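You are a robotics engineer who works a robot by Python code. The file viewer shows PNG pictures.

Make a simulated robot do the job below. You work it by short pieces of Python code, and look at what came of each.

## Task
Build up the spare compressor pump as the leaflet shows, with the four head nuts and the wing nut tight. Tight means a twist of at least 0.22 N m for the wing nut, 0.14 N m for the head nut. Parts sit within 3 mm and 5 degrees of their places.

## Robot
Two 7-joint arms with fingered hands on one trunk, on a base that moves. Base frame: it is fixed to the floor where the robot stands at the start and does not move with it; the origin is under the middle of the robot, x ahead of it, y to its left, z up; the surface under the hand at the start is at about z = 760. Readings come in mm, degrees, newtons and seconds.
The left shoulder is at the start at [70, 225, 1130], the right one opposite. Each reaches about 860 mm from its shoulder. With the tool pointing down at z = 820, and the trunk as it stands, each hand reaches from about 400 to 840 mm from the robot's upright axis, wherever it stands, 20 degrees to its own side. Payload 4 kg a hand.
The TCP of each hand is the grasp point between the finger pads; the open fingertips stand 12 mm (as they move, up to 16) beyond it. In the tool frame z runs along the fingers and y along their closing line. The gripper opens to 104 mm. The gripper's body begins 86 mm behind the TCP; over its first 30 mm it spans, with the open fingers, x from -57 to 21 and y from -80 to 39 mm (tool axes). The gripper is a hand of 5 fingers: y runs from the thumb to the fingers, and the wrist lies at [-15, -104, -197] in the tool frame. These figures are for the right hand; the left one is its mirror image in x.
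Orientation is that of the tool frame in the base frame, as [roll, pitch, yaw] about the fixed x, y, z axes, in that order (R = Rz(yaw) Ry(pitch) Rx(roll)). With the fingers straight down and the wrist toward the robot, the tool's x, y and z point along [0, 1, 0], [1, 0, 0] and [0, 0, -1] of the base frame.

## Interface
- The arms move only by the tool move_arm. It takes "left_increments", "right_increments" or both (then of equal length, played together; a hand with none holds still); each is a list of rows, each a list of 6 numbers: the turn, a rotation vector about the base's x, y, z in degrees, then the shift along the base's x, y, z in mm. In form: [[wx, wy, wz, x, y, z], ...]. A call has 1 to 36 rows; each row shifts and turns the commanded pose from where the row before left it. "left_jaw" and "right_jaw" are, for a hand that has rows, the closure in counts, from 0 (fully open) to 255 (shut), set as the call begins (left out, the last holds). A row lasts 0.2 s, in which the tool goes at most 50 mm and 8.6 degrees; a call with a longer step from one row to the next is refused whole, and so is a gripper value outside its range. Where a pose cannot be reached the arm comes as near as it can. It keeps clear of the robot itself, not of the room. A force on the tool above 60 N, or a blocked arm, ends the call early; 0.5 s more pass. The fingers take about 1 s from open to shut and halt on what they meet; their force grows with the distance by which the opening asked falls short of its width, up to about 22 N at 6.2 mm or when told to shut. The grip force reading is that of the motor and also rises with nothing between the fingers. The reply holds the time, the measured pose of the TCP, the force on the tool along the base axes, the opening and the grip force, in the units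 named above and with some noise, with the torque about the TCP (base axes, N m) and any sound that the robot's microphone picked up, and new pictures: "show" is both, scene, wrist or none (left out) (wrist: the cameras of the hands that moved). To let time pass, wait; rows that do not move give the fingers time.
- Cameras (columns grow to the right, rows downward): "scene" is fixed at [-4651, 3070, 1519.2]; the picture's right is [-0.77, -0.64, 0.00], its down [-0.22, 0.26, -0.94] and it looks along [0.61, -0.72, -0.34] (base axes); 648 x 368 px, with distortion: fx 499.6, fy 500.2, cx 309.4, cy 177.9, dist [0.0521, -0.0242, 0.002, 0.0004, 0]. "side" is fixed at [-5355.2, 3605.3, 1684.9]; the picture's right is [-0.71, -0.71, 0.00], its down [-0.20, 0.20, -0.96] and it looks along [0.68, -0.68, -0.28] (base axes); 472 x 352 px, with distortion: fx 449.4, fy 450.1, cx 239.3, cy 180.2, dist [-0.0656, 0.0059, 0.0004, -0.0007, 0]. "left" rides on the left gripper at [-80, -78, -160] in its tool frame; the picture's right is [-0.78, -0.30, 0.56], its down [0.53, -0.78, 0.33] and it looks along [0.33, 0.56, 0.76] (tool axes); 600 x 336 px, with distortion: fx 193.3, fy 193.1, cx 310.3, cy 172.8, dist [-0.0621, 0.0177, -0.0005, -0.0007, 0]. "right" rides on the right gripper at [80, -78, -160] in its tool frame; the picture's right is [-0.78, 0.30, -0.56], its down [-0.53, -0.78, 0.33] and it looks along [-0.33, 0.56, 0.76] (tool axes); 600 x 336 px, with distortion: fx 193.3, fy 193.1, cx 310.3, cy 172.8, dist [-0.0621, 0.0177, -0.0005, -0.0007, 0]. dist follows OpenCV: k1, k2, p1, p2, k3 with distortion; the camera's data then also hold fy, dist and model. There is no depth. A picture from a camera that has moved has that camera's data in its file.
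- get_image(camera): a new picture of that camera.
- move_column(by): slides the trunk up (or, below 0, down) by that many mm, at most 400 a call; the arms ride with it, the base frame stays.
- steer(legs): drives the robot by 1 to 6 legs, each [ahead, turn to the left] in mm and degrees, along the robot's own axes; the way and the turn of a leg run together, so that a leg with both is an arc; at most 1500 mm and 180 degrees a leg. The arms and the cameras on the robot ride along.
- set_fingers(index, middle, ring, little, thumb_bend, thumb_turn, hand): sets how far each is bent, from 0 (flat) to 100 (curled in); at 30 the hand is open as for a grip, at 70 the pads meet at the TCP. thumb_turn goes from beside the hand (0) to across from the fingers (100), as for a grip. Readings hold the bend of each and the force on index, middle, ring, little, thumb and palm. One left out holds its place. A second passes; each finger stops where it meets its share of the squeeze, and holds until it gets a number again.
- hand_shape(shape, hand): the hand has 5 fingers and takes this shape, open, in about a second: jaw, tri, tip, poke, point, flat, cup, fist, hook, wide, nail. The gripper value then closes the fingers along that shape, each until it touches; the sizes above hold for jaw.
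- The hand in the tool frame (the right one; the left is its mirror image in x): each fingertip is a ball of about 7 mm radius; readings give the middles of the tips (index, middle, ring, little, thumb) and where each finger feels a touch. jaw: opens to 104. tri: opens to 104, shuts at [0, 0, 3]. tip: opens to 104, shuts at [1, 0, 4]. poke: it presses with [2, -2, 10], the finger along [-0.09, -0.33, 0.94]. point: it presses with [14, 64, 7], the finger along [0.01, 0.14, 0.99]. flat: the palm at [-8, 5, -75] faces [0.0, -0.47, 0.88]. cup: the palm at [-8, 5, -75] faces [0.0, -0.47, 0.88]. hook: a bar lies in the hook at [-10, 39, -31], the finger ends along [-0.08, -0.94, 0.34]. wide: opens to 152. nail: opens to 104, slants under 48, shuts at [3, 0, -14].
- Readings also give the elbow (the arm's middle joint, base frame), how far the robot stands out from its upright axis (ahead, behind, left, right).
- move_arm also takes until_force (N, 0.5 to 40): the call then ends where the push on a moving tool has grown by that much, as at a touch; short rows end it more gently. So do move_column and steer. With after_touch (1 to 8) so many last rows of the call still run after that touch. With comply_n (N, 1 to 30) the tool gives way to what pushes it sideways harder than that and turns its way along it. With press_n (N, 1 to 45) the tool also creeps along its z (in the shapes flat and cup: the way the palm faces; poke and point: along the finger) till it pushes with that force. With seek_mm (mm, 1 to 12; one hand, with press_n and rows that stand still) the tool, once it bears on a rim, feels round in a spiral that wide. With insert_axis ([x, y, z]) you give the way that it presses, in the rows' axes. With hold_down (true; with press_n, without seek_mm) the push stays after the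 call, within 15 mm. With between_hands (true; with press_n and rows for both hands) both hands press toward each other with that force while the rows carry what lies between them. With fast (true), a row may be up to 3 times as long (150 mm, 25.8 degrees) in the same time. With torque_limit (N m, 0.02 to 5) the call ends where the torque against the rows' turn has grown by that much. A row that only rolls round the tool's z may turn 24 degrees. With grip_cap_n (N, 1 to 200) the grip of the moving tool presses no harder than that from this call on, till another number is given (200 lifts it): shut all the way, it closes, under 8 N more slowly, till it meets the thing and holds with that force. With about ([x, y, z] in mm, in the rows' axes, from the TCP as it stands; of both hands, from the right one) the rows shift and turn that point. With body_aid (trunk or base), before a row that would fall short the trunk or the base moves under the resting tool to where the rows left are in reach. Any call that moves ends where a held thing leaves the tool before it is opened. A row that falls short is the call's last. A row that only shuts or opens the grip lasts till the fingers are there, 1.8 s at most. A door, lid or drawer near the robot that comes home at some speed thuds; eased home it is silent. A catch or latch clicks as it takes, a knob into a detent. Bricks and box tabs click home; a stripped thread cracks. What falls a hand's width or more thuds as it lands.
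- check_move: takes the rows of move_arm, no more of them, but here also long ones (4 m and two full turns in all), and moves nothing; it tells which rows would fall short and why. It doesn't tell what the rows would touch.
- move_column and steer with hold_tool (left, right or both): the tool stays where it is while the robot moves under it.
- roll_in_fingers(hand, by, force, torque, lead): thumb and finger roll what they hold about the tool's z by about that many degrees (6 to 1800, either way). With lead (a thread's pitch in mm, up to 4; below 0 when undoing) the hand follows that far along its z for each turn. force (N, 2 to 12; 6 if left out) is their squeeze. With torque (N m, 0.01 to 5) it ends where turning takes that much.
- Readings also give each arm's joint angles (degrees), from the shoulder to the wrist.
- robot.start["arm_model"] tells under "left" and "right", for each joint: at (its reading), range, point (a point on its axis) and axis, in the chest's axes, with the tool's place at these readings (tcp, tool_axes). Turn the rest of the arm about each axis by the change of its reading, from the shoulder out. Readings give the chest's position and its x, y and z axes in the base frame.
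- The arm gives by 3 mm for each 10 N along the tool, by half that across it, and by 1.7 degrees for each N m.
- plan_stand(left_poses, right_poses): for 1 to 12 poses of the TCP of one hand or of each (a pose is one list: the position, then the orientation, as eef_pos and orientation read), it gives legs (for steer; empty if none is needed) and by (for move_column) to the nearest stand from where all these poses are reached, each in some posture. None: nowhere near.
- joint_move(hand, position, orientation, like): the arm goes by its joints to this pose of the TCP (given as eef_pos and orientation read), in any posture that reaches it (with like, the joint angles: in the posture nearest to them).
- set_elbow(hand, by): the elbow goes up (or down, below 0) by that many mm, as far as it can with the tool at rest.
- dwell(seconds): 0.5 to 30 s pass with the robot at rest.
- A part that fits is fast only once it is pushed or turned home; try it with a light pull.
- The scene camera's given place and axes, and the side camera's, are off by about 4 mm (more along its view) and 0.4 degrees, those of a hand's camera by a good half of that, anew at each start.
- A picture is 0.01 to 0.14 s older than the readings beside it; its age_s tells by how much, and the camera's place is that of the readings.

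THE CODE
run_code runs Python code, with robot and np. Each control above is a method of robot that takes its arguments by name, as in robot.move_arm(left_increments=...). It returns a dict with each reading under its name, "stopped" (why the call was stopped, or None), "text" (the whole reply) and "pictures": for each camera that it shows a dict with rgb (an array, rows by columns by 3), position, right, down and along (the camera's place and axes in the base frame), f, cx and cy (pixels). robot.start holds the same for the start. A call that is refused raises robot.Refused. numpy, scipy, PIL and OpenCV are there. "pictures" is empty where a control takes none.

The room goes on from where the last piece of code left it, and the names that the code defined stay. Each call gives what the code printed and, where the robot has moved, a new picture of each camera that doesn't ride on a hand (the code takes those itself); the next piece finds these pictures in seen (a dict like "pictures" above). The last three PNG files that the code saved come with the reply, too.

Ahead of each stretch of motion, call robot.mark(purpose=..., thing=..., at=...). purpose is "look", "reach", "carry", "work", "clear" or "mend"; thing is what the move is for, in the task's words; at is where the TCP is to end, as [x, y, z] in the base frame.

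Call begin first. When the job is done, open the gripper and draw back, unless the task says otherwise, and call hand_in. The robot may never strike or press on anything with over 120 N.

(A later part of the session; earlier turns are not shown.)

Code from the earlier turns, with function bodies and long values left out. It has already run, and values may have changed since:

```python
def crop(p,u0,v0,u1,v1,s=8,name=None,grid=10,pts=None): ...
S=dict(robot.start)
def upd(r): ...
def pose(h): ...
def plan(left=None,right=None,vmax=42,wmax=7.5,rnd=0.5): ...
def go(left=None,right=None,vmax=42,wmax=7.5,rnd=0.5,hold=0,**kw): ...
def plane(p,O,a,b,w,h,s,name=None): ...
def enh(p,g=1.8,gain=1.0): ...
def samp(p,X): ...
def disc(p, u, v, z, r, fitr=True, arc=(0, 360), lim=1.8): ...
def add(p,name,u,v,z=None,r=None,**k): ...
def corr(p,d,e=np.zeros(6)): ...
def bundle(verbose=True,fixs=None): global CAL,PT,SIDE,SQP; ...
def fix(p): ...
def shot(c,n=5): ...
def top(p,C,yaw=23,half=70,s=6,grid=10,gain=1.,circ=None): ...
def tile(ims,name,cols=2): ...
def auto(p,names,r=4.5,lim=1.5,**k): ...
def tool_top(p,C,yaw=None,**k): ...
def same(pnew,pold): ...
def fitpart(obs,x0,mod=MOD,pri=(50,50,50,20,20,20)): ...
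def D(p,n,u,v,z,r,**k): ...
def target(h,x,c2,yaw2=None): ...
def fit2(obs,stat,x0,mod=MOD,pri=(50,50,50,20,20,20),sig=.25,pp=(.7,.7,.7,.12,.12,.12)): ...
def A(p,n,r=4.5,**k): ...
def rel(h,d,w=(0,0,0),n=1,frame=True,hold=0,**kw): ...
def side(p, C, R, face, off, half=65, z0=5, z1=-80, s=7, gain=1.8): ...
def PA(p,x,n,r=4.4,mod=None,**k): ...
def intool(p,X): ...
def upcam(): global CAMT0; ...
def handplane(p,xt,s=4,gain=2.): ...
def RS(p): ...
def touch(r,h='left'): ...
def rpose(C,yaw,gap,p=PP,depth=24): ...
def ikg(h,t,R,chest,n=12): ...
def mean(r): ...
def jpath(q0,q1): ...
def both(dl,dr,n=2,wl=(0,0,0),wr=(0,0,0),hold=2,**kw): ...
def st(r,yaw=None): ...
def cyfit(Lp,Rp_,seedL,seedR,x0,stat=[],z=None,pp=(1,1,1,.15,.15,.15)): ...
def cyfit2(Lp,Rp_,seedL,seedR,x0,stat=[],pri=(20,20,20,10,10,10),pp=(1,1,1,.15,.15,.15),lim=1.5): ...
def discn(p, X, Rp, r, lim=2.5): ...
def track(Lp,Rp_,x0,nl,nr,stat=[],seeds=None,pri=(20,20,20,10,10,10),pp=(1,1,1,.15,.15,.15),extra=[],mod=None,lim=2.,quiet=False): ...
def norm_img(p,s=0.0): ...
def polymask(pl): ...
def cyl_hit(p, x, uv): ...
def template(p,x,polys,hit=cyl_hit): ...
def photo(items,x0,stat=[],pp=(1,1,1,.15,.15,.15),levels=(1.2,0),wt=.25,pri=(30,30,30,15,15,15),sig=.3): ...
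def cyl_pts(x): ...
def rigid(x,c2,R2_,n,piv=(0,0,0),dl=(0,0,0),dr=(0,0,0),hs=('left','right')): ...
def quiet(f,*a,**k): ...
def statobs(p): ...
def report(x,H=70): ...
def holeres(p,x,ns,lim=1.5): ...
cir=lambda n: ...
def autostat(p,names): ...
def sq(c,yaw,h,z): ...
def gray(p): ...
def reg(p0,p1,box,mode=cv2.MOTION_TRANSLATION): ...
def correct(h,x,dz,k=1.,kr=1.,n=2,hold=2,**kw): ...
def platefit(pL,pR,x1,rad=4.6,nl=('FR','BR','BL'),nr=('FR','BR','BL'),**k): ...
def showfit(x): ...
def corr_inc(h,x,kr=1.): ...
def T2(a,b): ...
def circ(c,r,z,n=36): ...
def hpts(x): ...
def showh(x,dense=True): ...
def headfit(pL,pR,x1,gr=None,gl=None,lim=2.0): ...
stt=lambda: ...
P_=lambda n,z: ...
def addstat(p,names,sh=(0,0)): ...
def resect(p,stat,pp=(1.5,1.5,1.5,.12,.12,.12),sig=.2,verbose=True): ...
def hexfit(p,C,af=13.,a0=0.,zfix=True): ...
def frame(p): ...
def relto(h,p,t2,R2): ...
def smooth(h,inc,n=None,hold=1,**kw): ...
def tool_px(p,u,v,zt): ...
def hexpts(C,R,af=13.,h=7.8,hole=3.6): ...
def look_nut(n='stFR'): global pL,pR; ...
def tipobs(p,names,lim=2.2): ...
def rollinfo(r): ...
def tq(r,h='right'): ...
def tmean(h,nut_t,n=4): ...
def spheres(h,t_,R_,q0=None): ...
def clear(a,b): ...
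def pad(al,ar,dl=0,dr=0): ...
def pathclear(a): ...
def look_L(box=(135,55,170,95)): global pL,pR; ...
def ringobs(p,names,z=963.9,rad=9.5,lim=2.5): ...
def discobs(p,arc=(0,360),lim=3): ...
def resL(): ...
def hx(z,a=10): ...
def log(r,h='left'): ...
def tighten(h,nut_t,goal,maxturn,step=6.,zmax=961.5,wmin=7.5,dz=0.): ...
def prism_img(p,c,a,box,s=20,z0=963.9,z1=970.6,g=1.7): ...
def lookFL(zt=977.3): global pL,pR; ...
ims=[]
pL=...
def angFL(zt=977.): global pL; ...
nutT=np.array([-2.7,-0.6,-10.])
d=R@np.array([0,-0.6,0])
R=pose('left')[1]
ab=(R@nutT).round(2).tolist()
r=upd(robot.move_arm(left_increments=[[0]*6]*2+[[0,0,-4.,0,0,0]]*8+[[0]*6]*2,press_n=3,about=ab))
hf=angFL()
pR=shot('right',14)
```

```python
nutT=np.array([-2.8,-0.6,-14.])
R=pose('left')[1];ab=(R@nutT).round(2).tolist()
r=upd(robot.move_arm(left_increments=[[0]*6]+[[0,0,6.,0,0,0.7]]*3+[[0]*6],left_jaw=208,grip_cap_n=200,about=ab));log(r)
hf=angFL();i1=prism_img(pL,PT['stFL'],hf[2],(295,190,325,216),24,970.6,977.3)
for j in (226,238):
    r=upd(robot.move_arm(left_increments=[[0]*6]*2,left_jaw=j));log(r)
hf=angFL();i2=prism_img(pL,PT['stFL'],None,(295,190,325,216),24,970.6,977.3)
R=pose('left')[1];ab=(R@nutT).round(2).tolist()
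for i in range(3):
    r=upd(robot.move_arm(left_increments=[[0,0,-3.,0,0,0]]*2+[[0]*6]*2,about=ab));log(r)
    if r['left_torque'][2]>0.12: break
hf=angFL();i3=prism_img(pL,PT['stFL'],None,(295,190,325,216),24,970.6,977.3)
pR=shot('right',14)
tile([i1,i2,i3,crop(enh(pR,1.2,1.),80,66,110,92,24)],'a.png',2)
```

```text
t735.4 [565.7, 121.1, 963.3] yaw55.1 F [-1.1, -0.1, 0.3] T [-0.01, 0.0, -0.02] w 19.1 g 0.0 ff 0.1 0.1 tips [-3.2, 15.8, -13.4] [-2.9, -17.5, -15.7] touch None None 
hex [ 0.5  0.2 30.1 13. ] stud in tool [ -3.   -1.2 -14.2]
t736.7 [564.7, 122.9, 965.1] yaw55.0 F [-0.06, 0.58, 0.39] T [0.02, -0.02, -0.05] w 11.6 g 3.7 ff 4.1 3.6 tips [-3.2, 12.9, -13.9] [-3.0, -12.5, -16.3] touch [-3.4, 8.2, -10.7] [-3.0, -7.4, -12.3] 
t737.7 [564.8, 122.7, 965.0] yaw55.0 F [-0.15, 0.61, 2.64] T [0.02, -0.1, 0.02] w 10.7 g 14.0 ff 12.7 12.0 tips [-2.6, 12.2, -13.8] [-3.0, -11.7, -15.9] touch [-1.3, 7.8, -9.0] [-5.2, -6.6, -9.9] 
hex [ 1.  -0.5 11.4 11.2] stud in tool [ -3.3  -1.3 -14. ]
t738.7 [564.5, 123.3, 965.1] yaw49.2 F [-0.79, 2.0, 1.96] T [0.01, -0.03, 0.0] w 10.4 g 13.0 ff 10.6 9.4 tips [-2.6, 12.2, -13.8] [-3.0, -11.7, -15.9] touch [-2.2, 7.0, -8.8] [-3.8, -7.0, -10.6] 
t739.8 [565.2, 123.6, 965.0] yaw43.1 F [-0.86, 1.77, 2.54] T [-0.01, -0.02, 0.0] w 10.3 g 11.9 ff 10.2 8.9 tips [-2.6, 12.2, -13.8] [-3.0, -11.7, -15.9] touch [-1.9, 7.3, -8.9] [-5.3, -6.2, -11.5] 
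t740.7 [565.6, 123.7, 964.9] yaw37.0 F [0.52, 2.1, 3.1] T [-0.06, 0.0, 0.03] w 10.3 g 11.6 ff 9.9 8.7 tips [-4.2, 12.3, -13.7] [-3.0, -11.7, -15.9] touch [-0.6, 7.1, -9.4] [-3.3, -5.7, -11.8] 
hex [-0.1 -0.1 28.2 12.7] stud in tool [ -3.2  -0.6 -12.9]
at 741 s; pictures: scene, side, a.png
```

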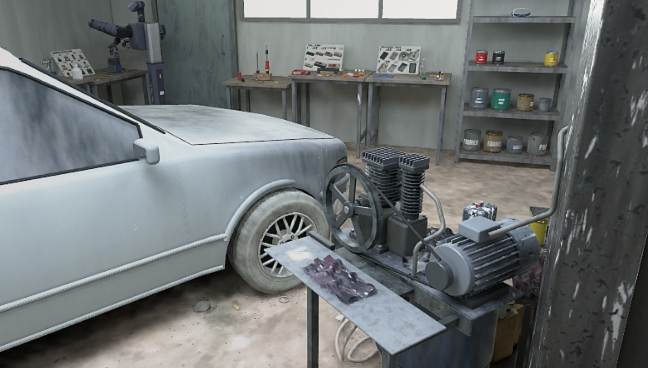

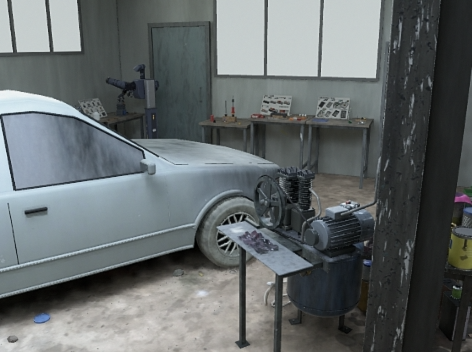

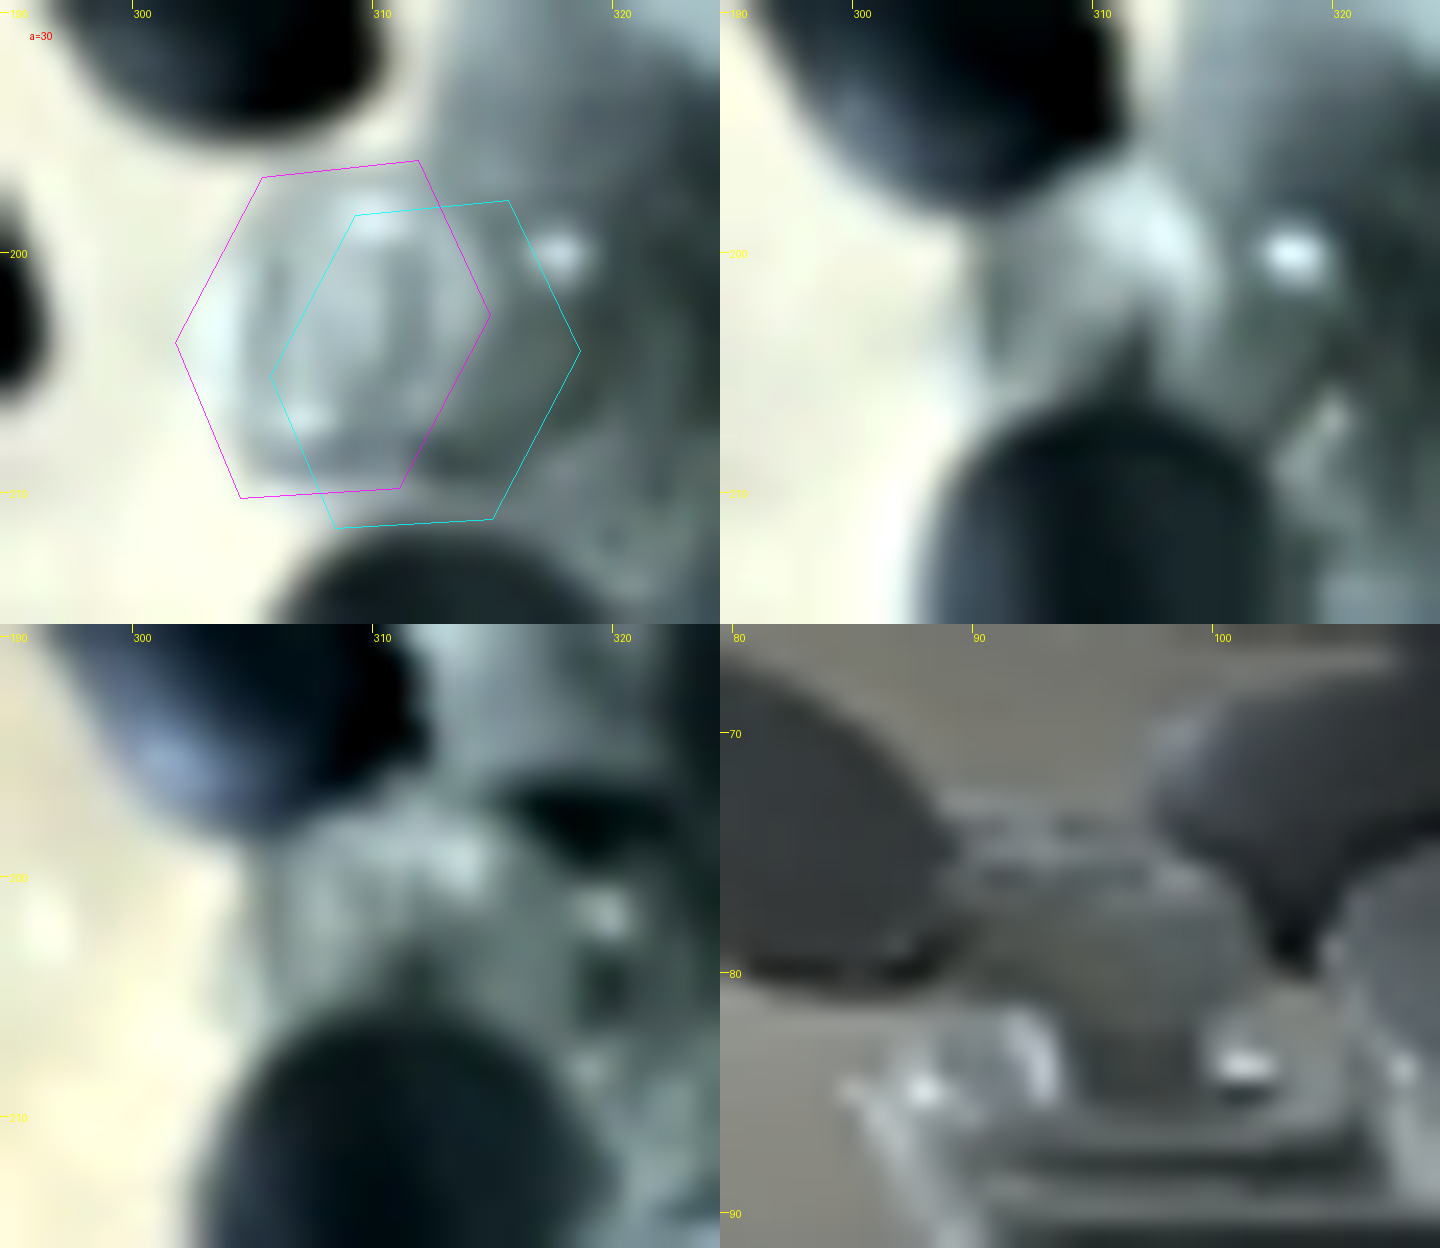

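```python
for i in range(2):
    r=upd(robot.move_arm(left_increments=[[0,0,0,0,0,1.7]]+[[0]*6]*3));log(r)
    if r['left_mean force'][2]<-2: break
pR=shot('right',14);pL=shot('left',10)
tile([prism_img(pL,PT['stFL'],None,(295,190,325,216),24),crop(enh(pR,1.2,1.),80,66,110,92,24)],'a.png',2)
```

```text
t741.9 [567.5, 123.5, 964.5] yaw37.0 F [-0.32, 1.52, -0.2] T [-0.03, -0.02, 0.01] w 9.8 g 10.2 ff 9.1 7.6 tips [-2.9, 11.8, -14.3] [-2.8, -11.9, -15.1] touch [-0.7, 6.8, -8.7] [-2.2, -6.9, -10.7] 
t742.8 [566.0, 122.7, 965.6] yaw37.0 F [2.04, 1.62, -2.37] T [0.02, 0.0, 0.03] w 9.8 g 9.8 ff 8.3 6.0 tips [-2.9, 11.8, -14.3] [-2.8, -11.9, -15.1] touch [0.0, 7.4, -7.1] [-2.1, -6.1, -10.1]
at 743 s; pictures: scene, side, a.png
```

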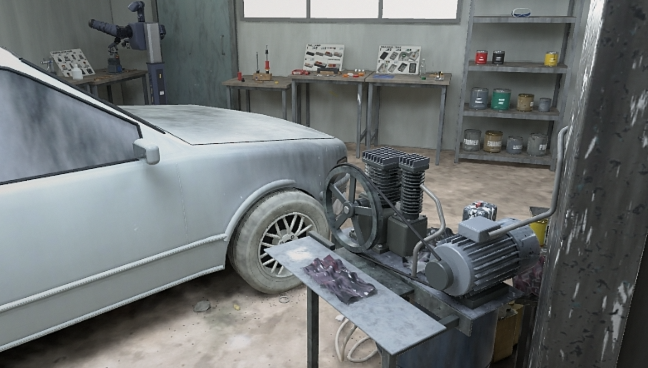

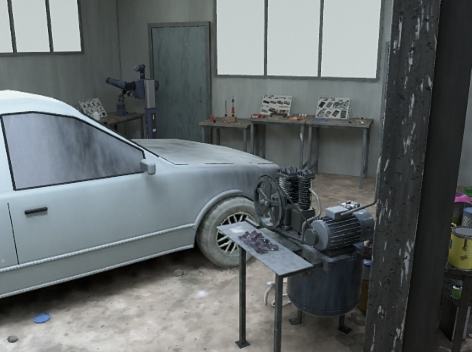

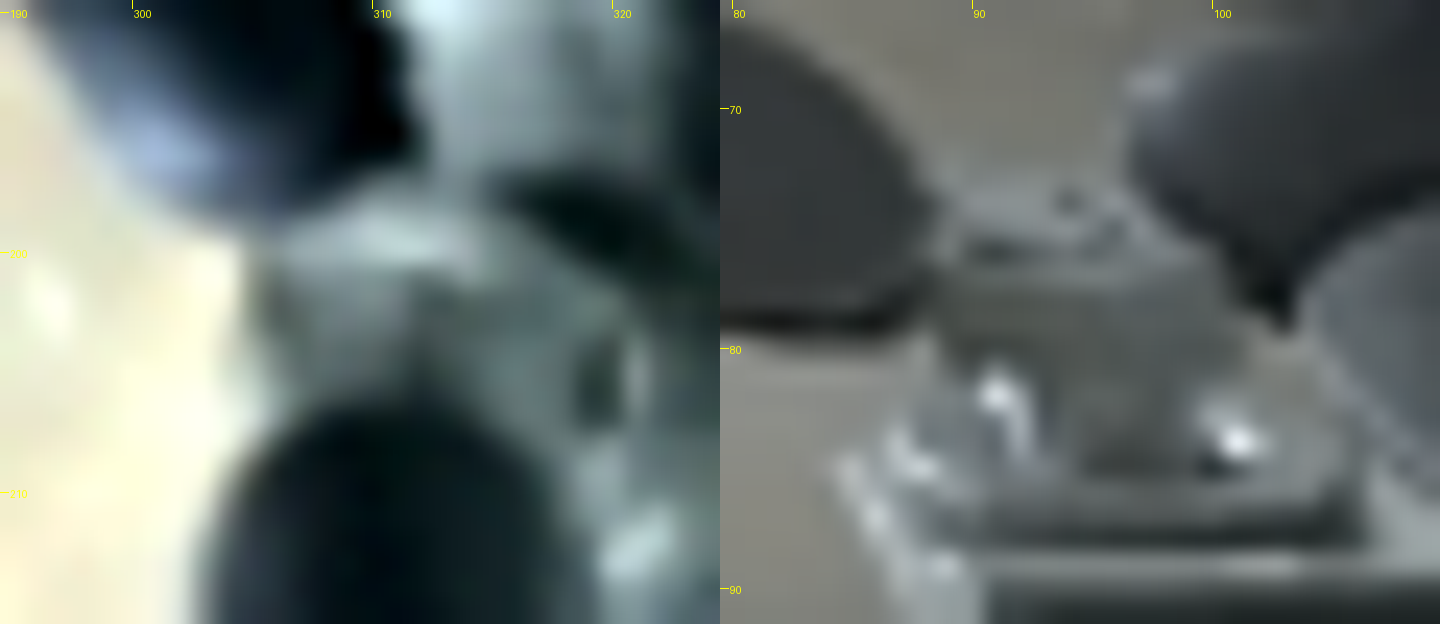

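```python
robot.mark(purpose='work',thing='head nut',at=[566,122,959])
R=pose('left')[1];ab=(R@nutT).round(2).tolist()
r=upd(robot.move_arm(left_increments=[[0]*6]+[[0,0,6.5,0,0,-1.1]]*2+[[0]*6],left_jaw=212,about=ab));log(r)
r=upd(robot.roll_in_fingers(hand='left',by=395,force=6,lead=1.3));rollinfo(r);log(r)
lookFL(976.)
```

```text
t744.6 [564.1, 122.2, 965.1] yaw50.0 F [0.5, 0.4, 0.4] T [0.0, 0.0, -0.04] w 16.0 g 0.0 ff 0.0 0.0 tips [-2.6, 16.6, -12.3] [-3.3, -15.4, -15.6] touch None None 
time: 772.9
fingers rolled: 393.0
strokes: 13
t772.9 [564.8, 122.4, 962.6] yaw50.0 F [1.02, 1.6, 0.57] T [-0.01, -0.02, -0.04] w 17.9 g 0.1 ff 0.0 0.0 tips [-3.9, 16.8, -12.4] [-2.7, -14.9, -15.9] touch None None 
resect [-0.2, 0.47, 0.37, 0.05, 0.03, -0.07] disc(0.4,-0.0) disc(0.4,-0.0) cst(-0.0,0.1) stFR(-0.2,0.2) stBR(-0.5,-0.6)
resect [0.15, -0.78, -0.2, -0.05, -0.01, 0.04] disc(-0.1,0.6) cst(0.1,0.1) stBR(0.2,-0.2) stFR(-0.2,-0.3)
(array([ -3.1,  -0.5, -15. ]), array([565.9, 122.8, 962.3]))
[-0.1  0.1 33.4 13.1]
at 773 s; pictures: scene, side, a.png
```

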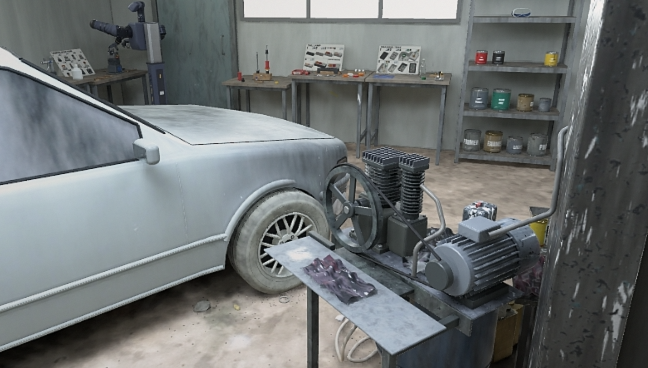

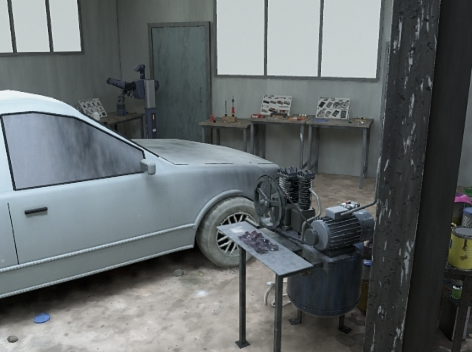

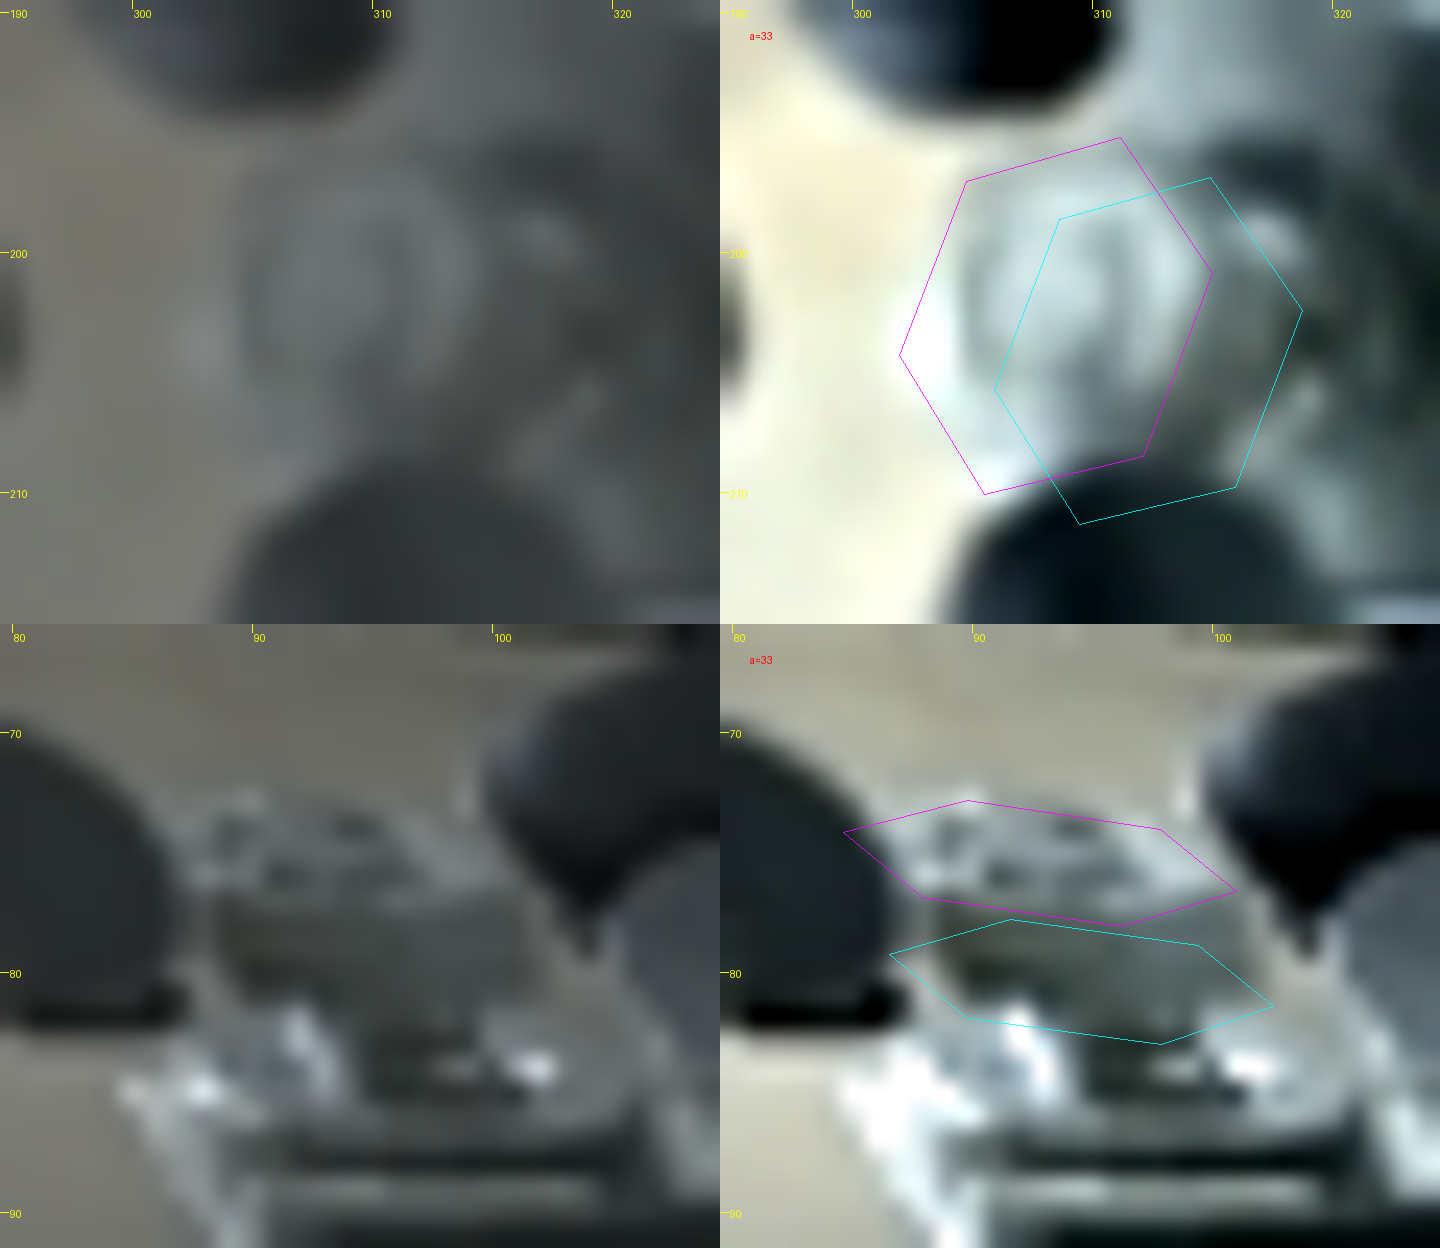

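```python
print([l for l in r['text'].split('\n') if 'allow' in l],S['left_joint angles'])
R=pose('left')[1];ab=(R@nutT).round(2).tolist()
rows=[[0,0,7.,0,0,0.2]]*6
print(robot.check_move(left_increments=rows)['text'])
```

```text
[] [104.2, 22.6, -116.0, 117.9, 70.5, -96.2, 145.2]
every row is in reach
left fingertips at the last pose, as now bent (base frame): [[569.0, 139.0, 978.0], [557.0, 119.0, 1015.0], [540.0, 115.0, 1023.0], [529.0, 114.0, 1030.0], [569.0, 107.0, 981.0]]
at 773 s; pictures: scene, side
```

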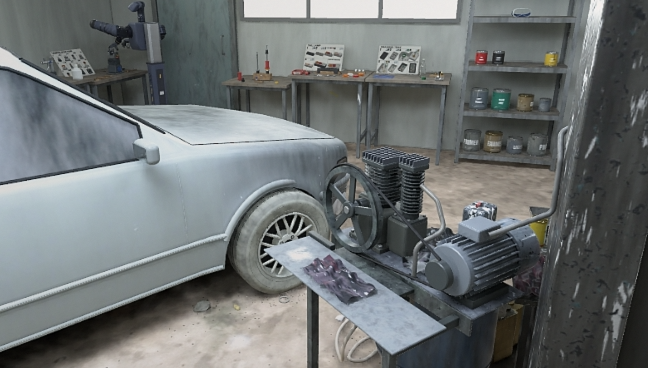

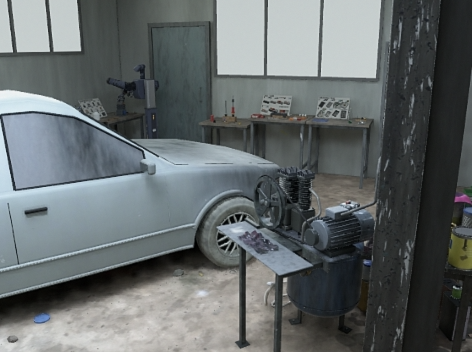

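```python
robot.mark(purpose='mend',thing='head nut',at=[568,122,964])
r=smooth('left',[0,0,40.,0,0,1.2],n=7,hold=1,about=ab,left_jaw=204);log(r)
hf=angFL()
for j in (226,237):
    r=upd(robot.move_arm(left_increments=[[0]*6]*2,left_jaw=j));log(r)
for i in range(3):
    R=pose('left')[1];ab=(R@nutT).round(2).tolist()
    r=upd(robot.move_arm(left_increments=[[0,0,-5.,0,0,-0.15]]*2+[[0]*6]*2,about=ab));log(r)
    if r['left_torque'][2]>0.09: break
hf=angFL();i3=prism_img(pL,PT['stFL'],None,(295,190,325,216),24,970.6,977.3)
pR=shot('right',14)
tile([i3,crop(enh(pR,1.2,1.),80,66,110,92,24)],'a.png',2)
```

```text
t 774.8 stopped None
  left [564.7, 119.4, 965.6] [-179.8, -0.1, 179.9] F [0.8, -0.2, 0.5] T [0.05, 0.03, 0.0] w 20.2 g 0.2 ff [0.0, 0.0, 0.1, 0.1, 0.0, 0.0]
t774.8 [564.7, 119.4, 965.6] yaw89.9 F [0.8, -0.2, 0.5] T [0.05, 0.03, 0.0] w 20.2 g 0.2 ff 0.0 0.0 tips [-2.7, 18.0, -12.6] [-2.3, -18.1, -14.6] touch None None 
hex [ 1.1  0.1 35.2 12.2] stud in tool [ -3.3  -1.4 -14.5]
t776.3 [565.2, 121.1, 965.9] yaw89.8 F [-0.06, 0.5, 0.93] T [0.01, 0.02, -0.02] w 10.6 g 2.1 ff 2.7 1.8 tips [-3.0, 11.6, -14.6] [-2.4, -12.4, -16.4] touch [-2.7, 7.0, -10.4] [-1.9, -7.7, -12.1] 
t777.4 [565.2, 121.2, 966.0] yaw89.8 F [-0.43, 1.47, 1.99] T [0.02, -0.01, 0.01] w 9.7 g 9.0 ff 9.6 8.1 tips [-3.0, 11.6, -14.6] [-2.4, -12.4, -16.4] touch [-1.1, 5.8, -8.8] [-0.9, -6.6, -9.8] 
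t778.4 [563.6, 121.8, 965.4] yaw80.2 F [-0.11, 2.02, 3.2] T [0.0, 0.04, 0.01] w 9.6 g 8.3 ff 8.1 6.4 tips [-3.3, 11.4, -13.2] [-2.4, -12.4, -16.4] touch [-2.1, 5.4, -9.0] [-1.7, -7.1, -9.5] 
t779.3 [563.8, 121.5, 964.8] yaw69.8 F [-0.42, 2.6, 3.58] T [-0.02, -0.02, -0.01] w 9.6 g 8.7 ff 8.5 6.3 tips [-3.8, 11.8, -14.5] [-2.4, -12.4, -16.4] touch [-1.4, 6.3, -9.1] [-1.7, -6.6, -9.8] 
t780.3 [564.7, 121.9, 964.1] yaw60.0 F [-0.23, 1.38, 5.81] T [-0.04, 0.0, 0.02] w 9.9 g 9.7 ff 9.2 8.6 tips [-3.8, 11.8, -14.5] [-2.4, -12.4, -16.4] touch [-1.2, 6.4, -9.0] [-1.0, -7.2, -9.5] 
hex [ 0.4 -0.4 54.2 12.6] stud in tool [ -3.7  -1.7 -13.7]
at 780 s; pictures: scene, side, a.png
```

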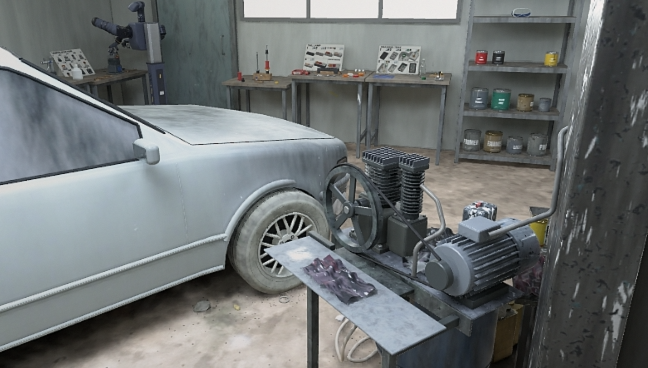

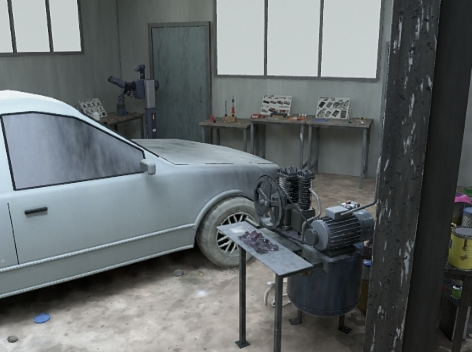

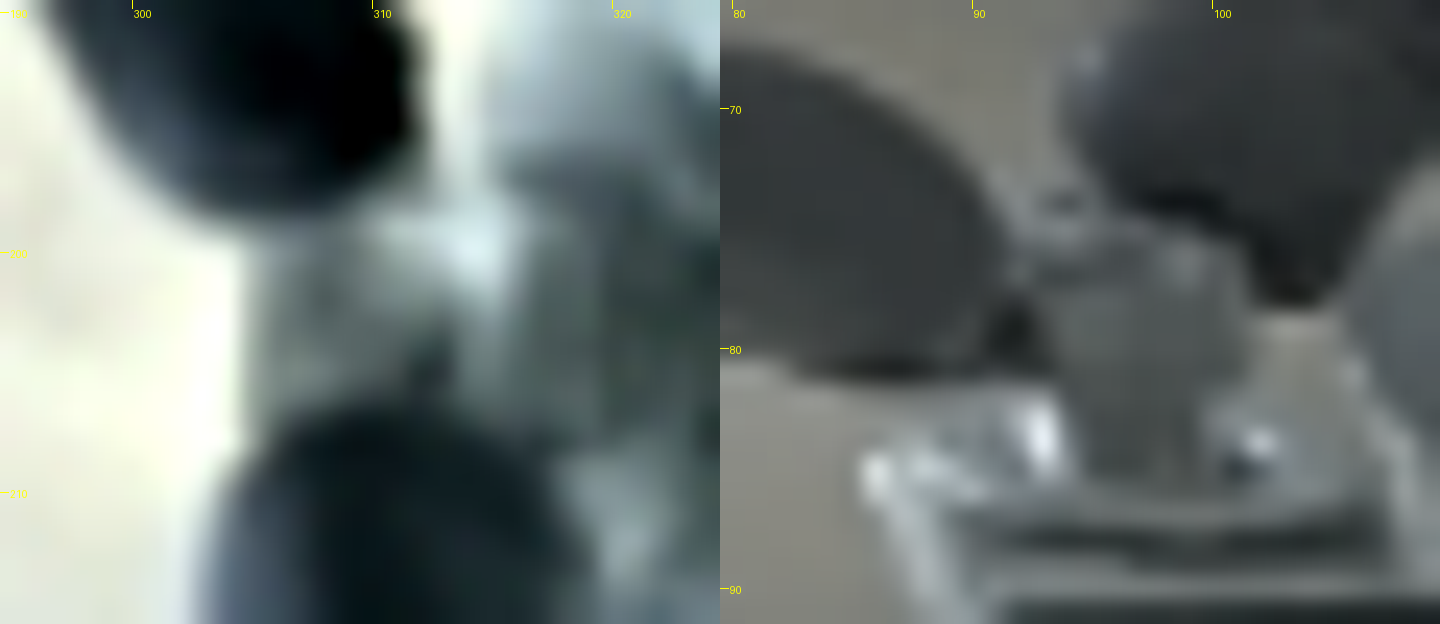

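```python
def cyc(h,nut_t,n,y0,y1,dz,jc=235,jo=206,stop=0.07,verbose=4):
    # one flat per cycle: open, swing back to y0, close, turn to y1
    for i in range(n):
        R=pose(h)[1];ab=(R@nut_t).round(2).tolist();k=int(np.ceil((y0-y1)/8.4))
        r=upd(robot.move_arm(**{h+'_increments':[[0]*6]+[[0,0,(y0-y1)/k,0,0,0]]*k,h+'_jaw':jo},about=ab))
        R=pose(h)[1];ab=(R@nut_t).round(2).tolist()
        r=upd(robot.move_arm(**{h+'_increments':[[0]*6]+[[0,0,-(y0-y1)/k,0,0,-dz/k]]*k,h+'_jaw':jc},about=ab))
        bad=r['stopped'] or r[h+'_torque'][2]>stop or not 7<r[h+'_grip_width']<13.5 or np.linalg.norm(r[h+'_contact_force'])>9
        if bad or i%verbose==verbose-1 or i==n-1 or i==0: log(r,h)
        if bad: print('stop at',i);return False
    return True
nutT=np.array([-3.,-0.7,-10.])
robot.mark(purpose='work',thing='head nut',at=[566,122,959])
R=pose('left')[1];ab=(R@nutT).round(2).tolist();d=R@np.array([-.5,-.9,0]);d[2]=2.
r=upd(robot.move_arm(left_increments=[np.r_[0,0,-8.,d/3].round(3).tolist()]*3,about=ab));log(r)
ok=cyc('left',nutT,8,91,36,0.2)
lookFL(975.3)
```

```text
t781.3 [565.8, 123.2, 966.4] yaw36.1 F [0.4, 2.5, 0.7] T [-0.03, 0.01, 0.02] w 9.7 g 9.7 ff 8.4 6.7 tips [-4.5, 12.4, -13.9] [-2.6, -11.4, -14.5] touch [-2.9, 6.5, -8.9] [-2.1, -6.0, -9.3] 
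t786.6 [565.8, 122.2, 966.6] yaw48.2 F [0.1, 1.0, 0.5] T [0.01, 0.01, 0.06] w 10.5 g 0.0 ff 1.3 0.1 tips [-3.5, 12.9, -13.8] [-1.9, -12.5, -14.7] touch [-3.2, 6.6, -9.7] None stopped in row 8 (left hand): the held thing left the tool; the commanded pose is now the measured one
stop at 0
resect [0.99, 0.58, 0.46, -0.0, -0.03, 0.0] disc(0.0,-0.1) disc(0.0,-0.1) cst(0.1,-0.0) stFR(0.0,0.2) stBR(-0.4,-0.0)
resect [-0.52, -0.54, 0.11, -0.09, 0.02, 0.05] disc(0.5,0.9) cst(0.1,0.1) stBR(-0.1,-0.2) stFR(-0.8,-0.3)
(array([ -2.7,  -0.5, -11.7]), array([566.2, 122.7, 965.7]))
[ 0.5  0.6 49.  12.9]
at 787 s; pictures: scene, side, a.png
```

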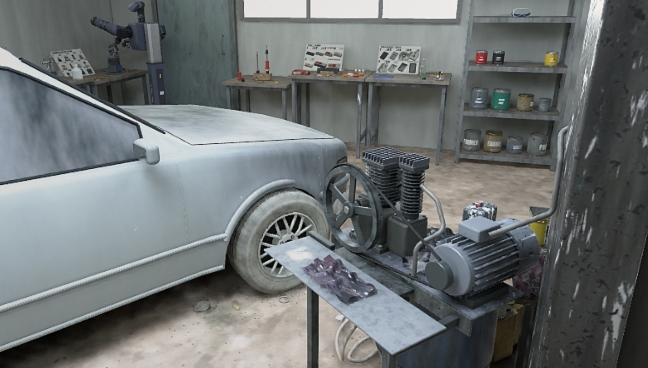

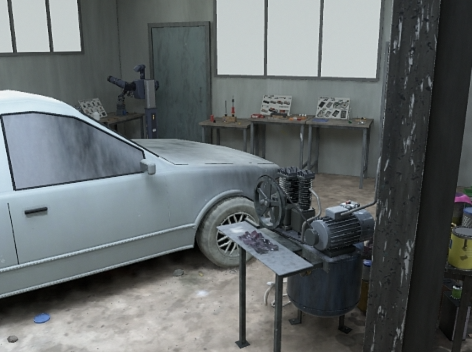

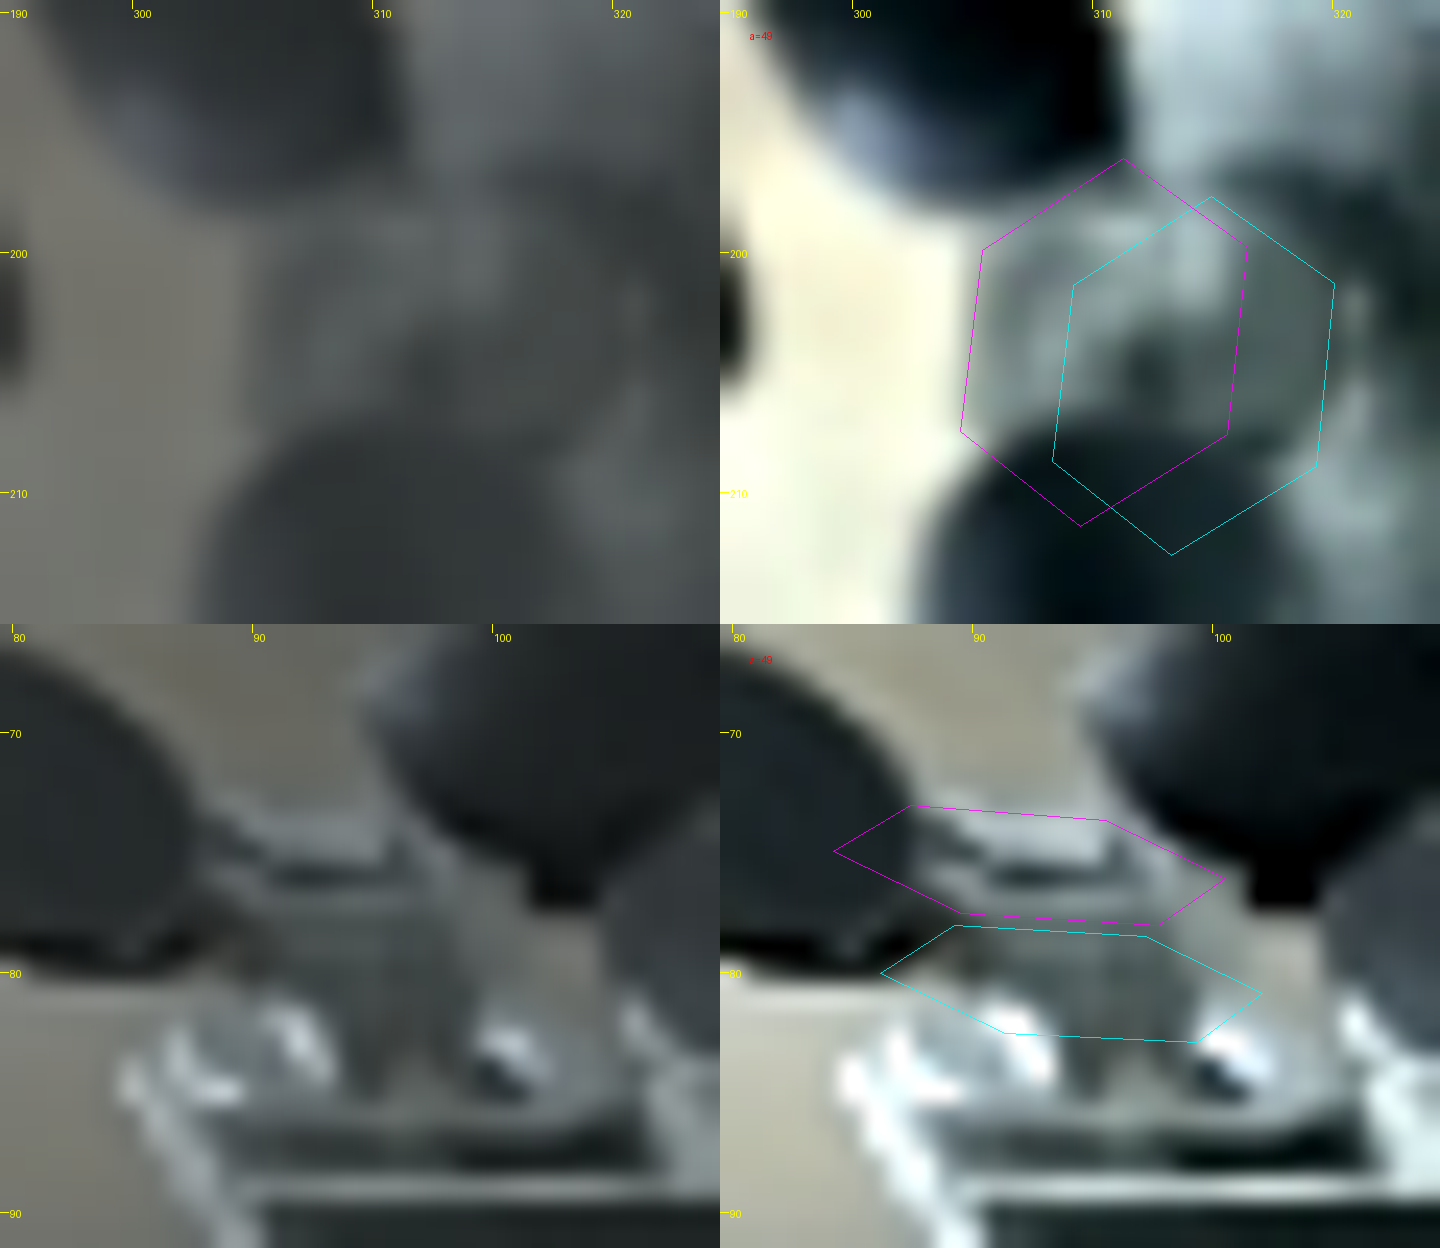

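```python
def cyc(h,nut_t,n,y0,y1,dz,jc=240,jo=206,stop=0.07,verbose=4,d0=(0,0,0),ystart=None):
    for i in range(n):
        y=y1 if i or ystart is None else ystart
        R=pose(h)[1];ab=(R@nut_t).round(2).tolist();k=int(np.ceil((y0-y)/8.4));d=np.array(d0,float)*(i==0)
        r=upd(robot.move_arm(**{h+'_increments':[[0]*6]+[np.r_[0,0,(y0-y)/k,d/k].round(4).tolist()]*k,h+'_jaw':jo},about=ab))
        R=pose(h)[1];ab=(R@nut_t).round(2).tolist();k=int(np.ceil((y0-y1)/8.4))
        r=upd(robot.move_arm(**{h+'_increments':[[0]*6]+[[0,0,-(y0-y1)/k,0,0,-dz/k]]*k,h+'_jaw':jc},about=ab))
        bad=r['stopped'] or r[h+'_torque'][2]>stop or not 7<r[h+'_grip_width']<13.5 or np.linalg.norm(r[h+'_contact_force'])>9
        if bad or i%verbose==verbose-1 or i==n-1 or i==0: log(r,h)
        if bad: print('stop at',i);return False
    return True
ok=cyc('left',nutT,8,91,36,0.2,d0=(0,0,-2.3),ystart=48.2)
lookFL(975.)
```

```text
t791.3 [565.5, 122.7, 963.5] yaw35.7 F [0.4, 4.6, 1.0] T [-0.04, -0.01, -0.01] w 9.3 g 11.0 ff 8.9 6.6 tips [-3.1, 11.2, -14.3] [-1.8, -13.7, -16.4] touch [-4.8, 7.4, -8.5] [-2.3, -7.2, -11.9] 
t809.3 [565.6, 123.0, 965.3] yaw35.6 F [-0.3, 4.8, 1.7] T [-0.03, -0.01, 0.02] w 9.1 g 9.8 ff 8.5 5.8 tips [-4.0, 11.4, -13.4] [-2.0, -12.7, -15.9] touch [-4.2, 5.9, -9.2] [-2.2, -6.9, -10.1] 
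t832.2 [566.1, 124.0, 963.9] yaw35.7 F [1.3, 4.3, 1.3] T [-0.02, 0.0, 0.03] w 7.8 g 7.0 ff 7.4 4.2 tips [-4.0, 11.4, -12.8] [-2.7, -13.3, -14.9] touch [-4.9, 6.5, -7.8] [-1.3, -7.3, -8.8] 
resect [0.42, 1.39, -0.82, -0.12, -0.06, 0.01] disc(0.0,0.2) disc(0.0,0.2) cst(0.1,-1.1) stFR(0.1,0.0) stBR(-0.7,0.1)
resect [0.68, 0.12, -1.84, 0.03, -0.04, -0.01] disc(-0.2,0.0) cst(-0.2,-0.1) stBR(0.9,0.5) stFR(0.1,-0.2)
(array([ -3.4,  -2. , -12.8]), array([567.6, 124.4, 964.5]))
[ 0.   0.1 39.8 12.2]
at 832 s; pictures: scene, side, a.png
```

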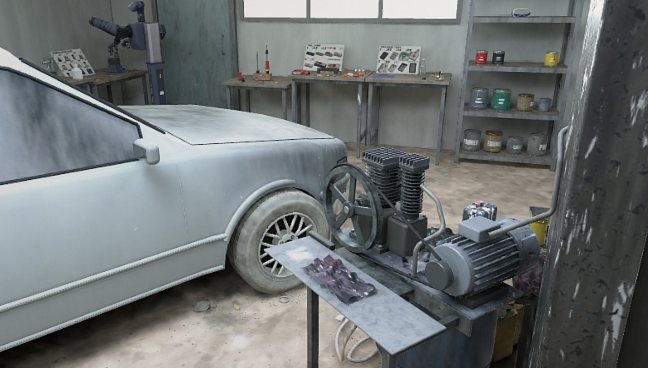

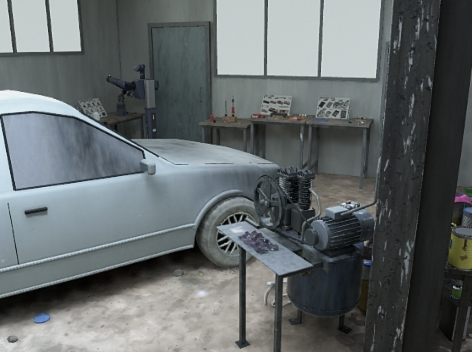

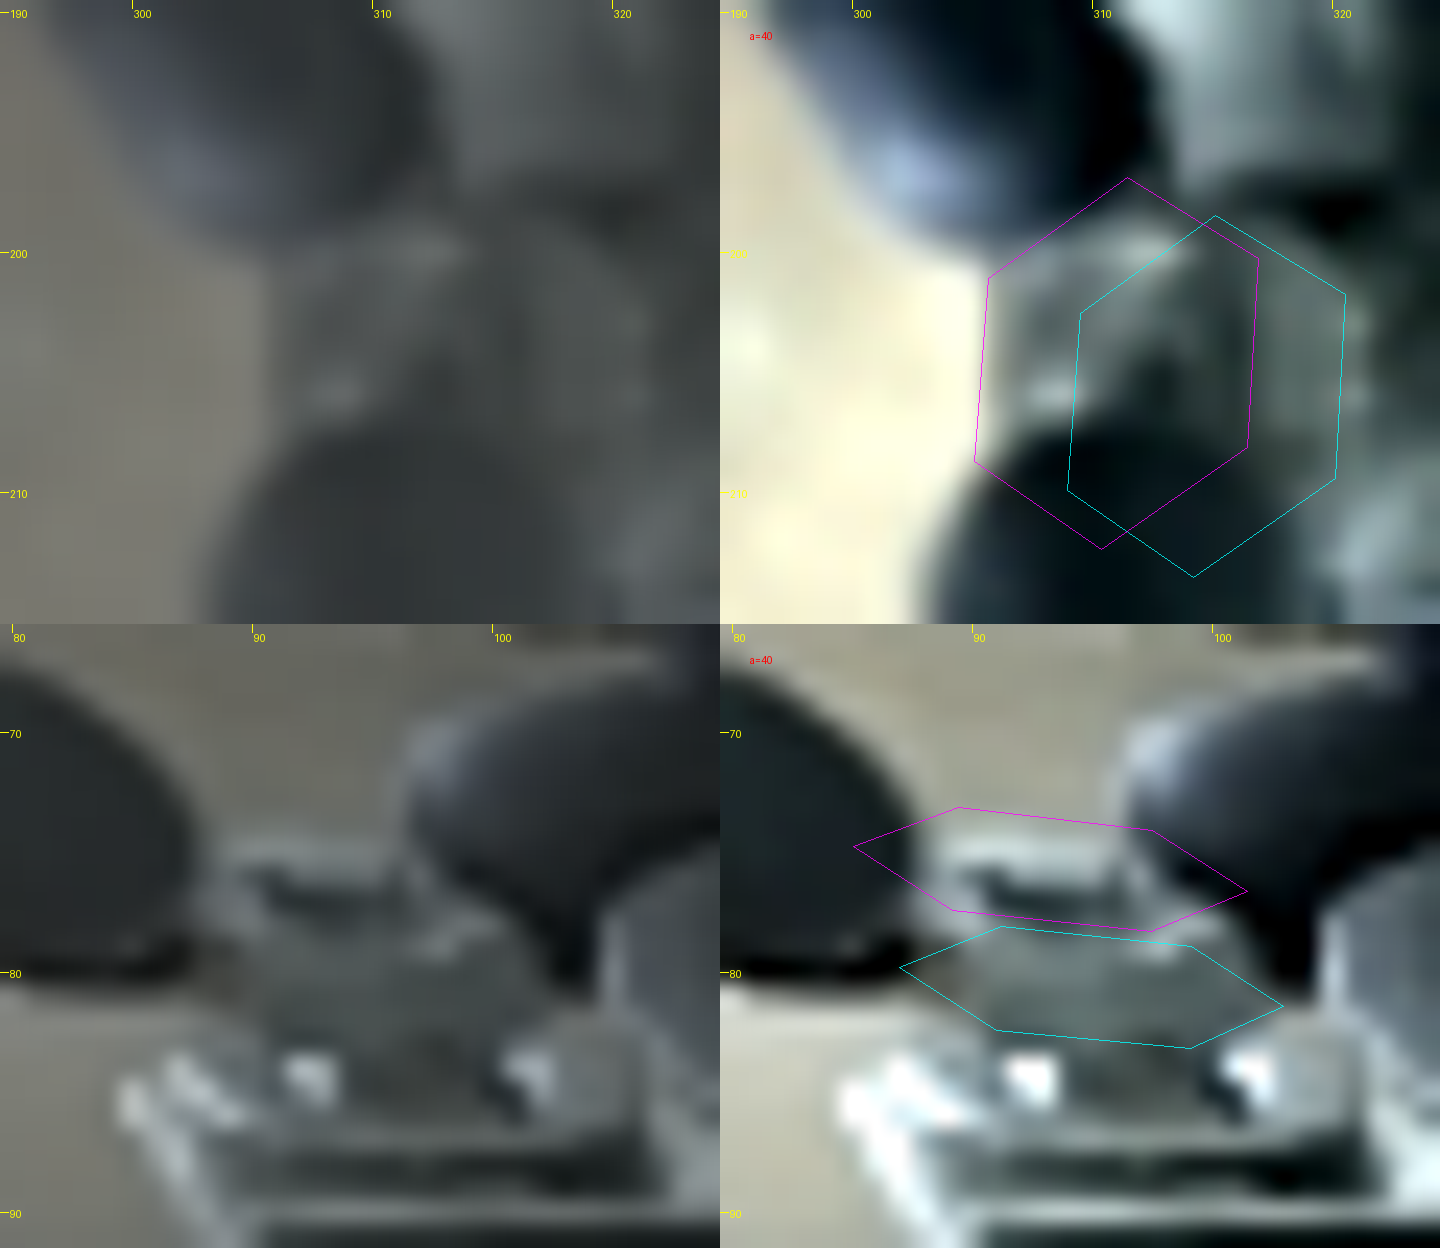

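```python
ok=cyc('left',nutT,11,94,42,0.24,d0=(0,0,-1.8),ystart=35.7)
lookFL(972.)
```

```text
t838.2 [565.6, 124.0, 963.1] yaw42.1 F [-0.4, 3.8, 2.8] T [-0.05, 0.01, 0.02] w 8.7 g 8.1 ff 8.8 6.1 tips [-2.9, 11.1, -13.1] [-3.1, -12.8, -16.3] touch [-1.8, 5.8, -8.9] [-2.1, -6.5, -11.0] 
t858.0 [565.3, 123.9, 963.1] yaw42.4 F [0.2, 4.6, 1.0] T [-0.06, 0.02, 0.02] w 8.6 g 8.3 ff 8.7 5.6 tips [-4.6, 10.7, -12.3] [-1.9, -12.6, -15.6] touch [-5.8, 5.6, -8.8] [-2.2, -7.1, -10.7] 
t883.2 [565.4, 123.3, 963.8] yaw42.4 F [0.4, 5.2, 1.7] T [-0.09, 0.02, 0.0] w 8.6 g 8.8 ff 9.2 4.7 tips [-4.1, 11.8, -13.0] [-1.5, -12.3, -16.0] touch [-3.7, 7.0, -8.2] [-1.3, -5.5, -9.2] 
t903.1 [566.1, 124.2, 963.0] yaw42.0 F [3.2, 5.6, 3.0] T [-0.03, 0.02, 0.04] w 7.5 g 6.6 ff 8.7 3.1 tips [-3.5, 11.2, -13.1] [-2.6, -12.9, -16.2] touch [-4.1, 6.8, -8.0] [-1.0, -7.1, -9.5] 
resect [-0.31, 0.99, -0.11, -0.03, -0.07, 0.09] disc(0.1,0.2) disc(0.1,0.2) cst(0.6,-1.2) stFR(-0.3,0.7) stBR(-0.4,-0.7)
resect [-0.08, -0.05, -0.4, -0.11, -0.07, 0.12] disc(-0.3,-0.7) cst(1.1,0.5) stBR(0.3,0.1) stFR(-1.0,-0.1)
(array([ -3.2,  -1.6, -14.8]), array([567. , 124. , 962.6]))
[ 0.   0.1 40.8 12.6]
at 903 s; pictures: scene, side, a.png
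```

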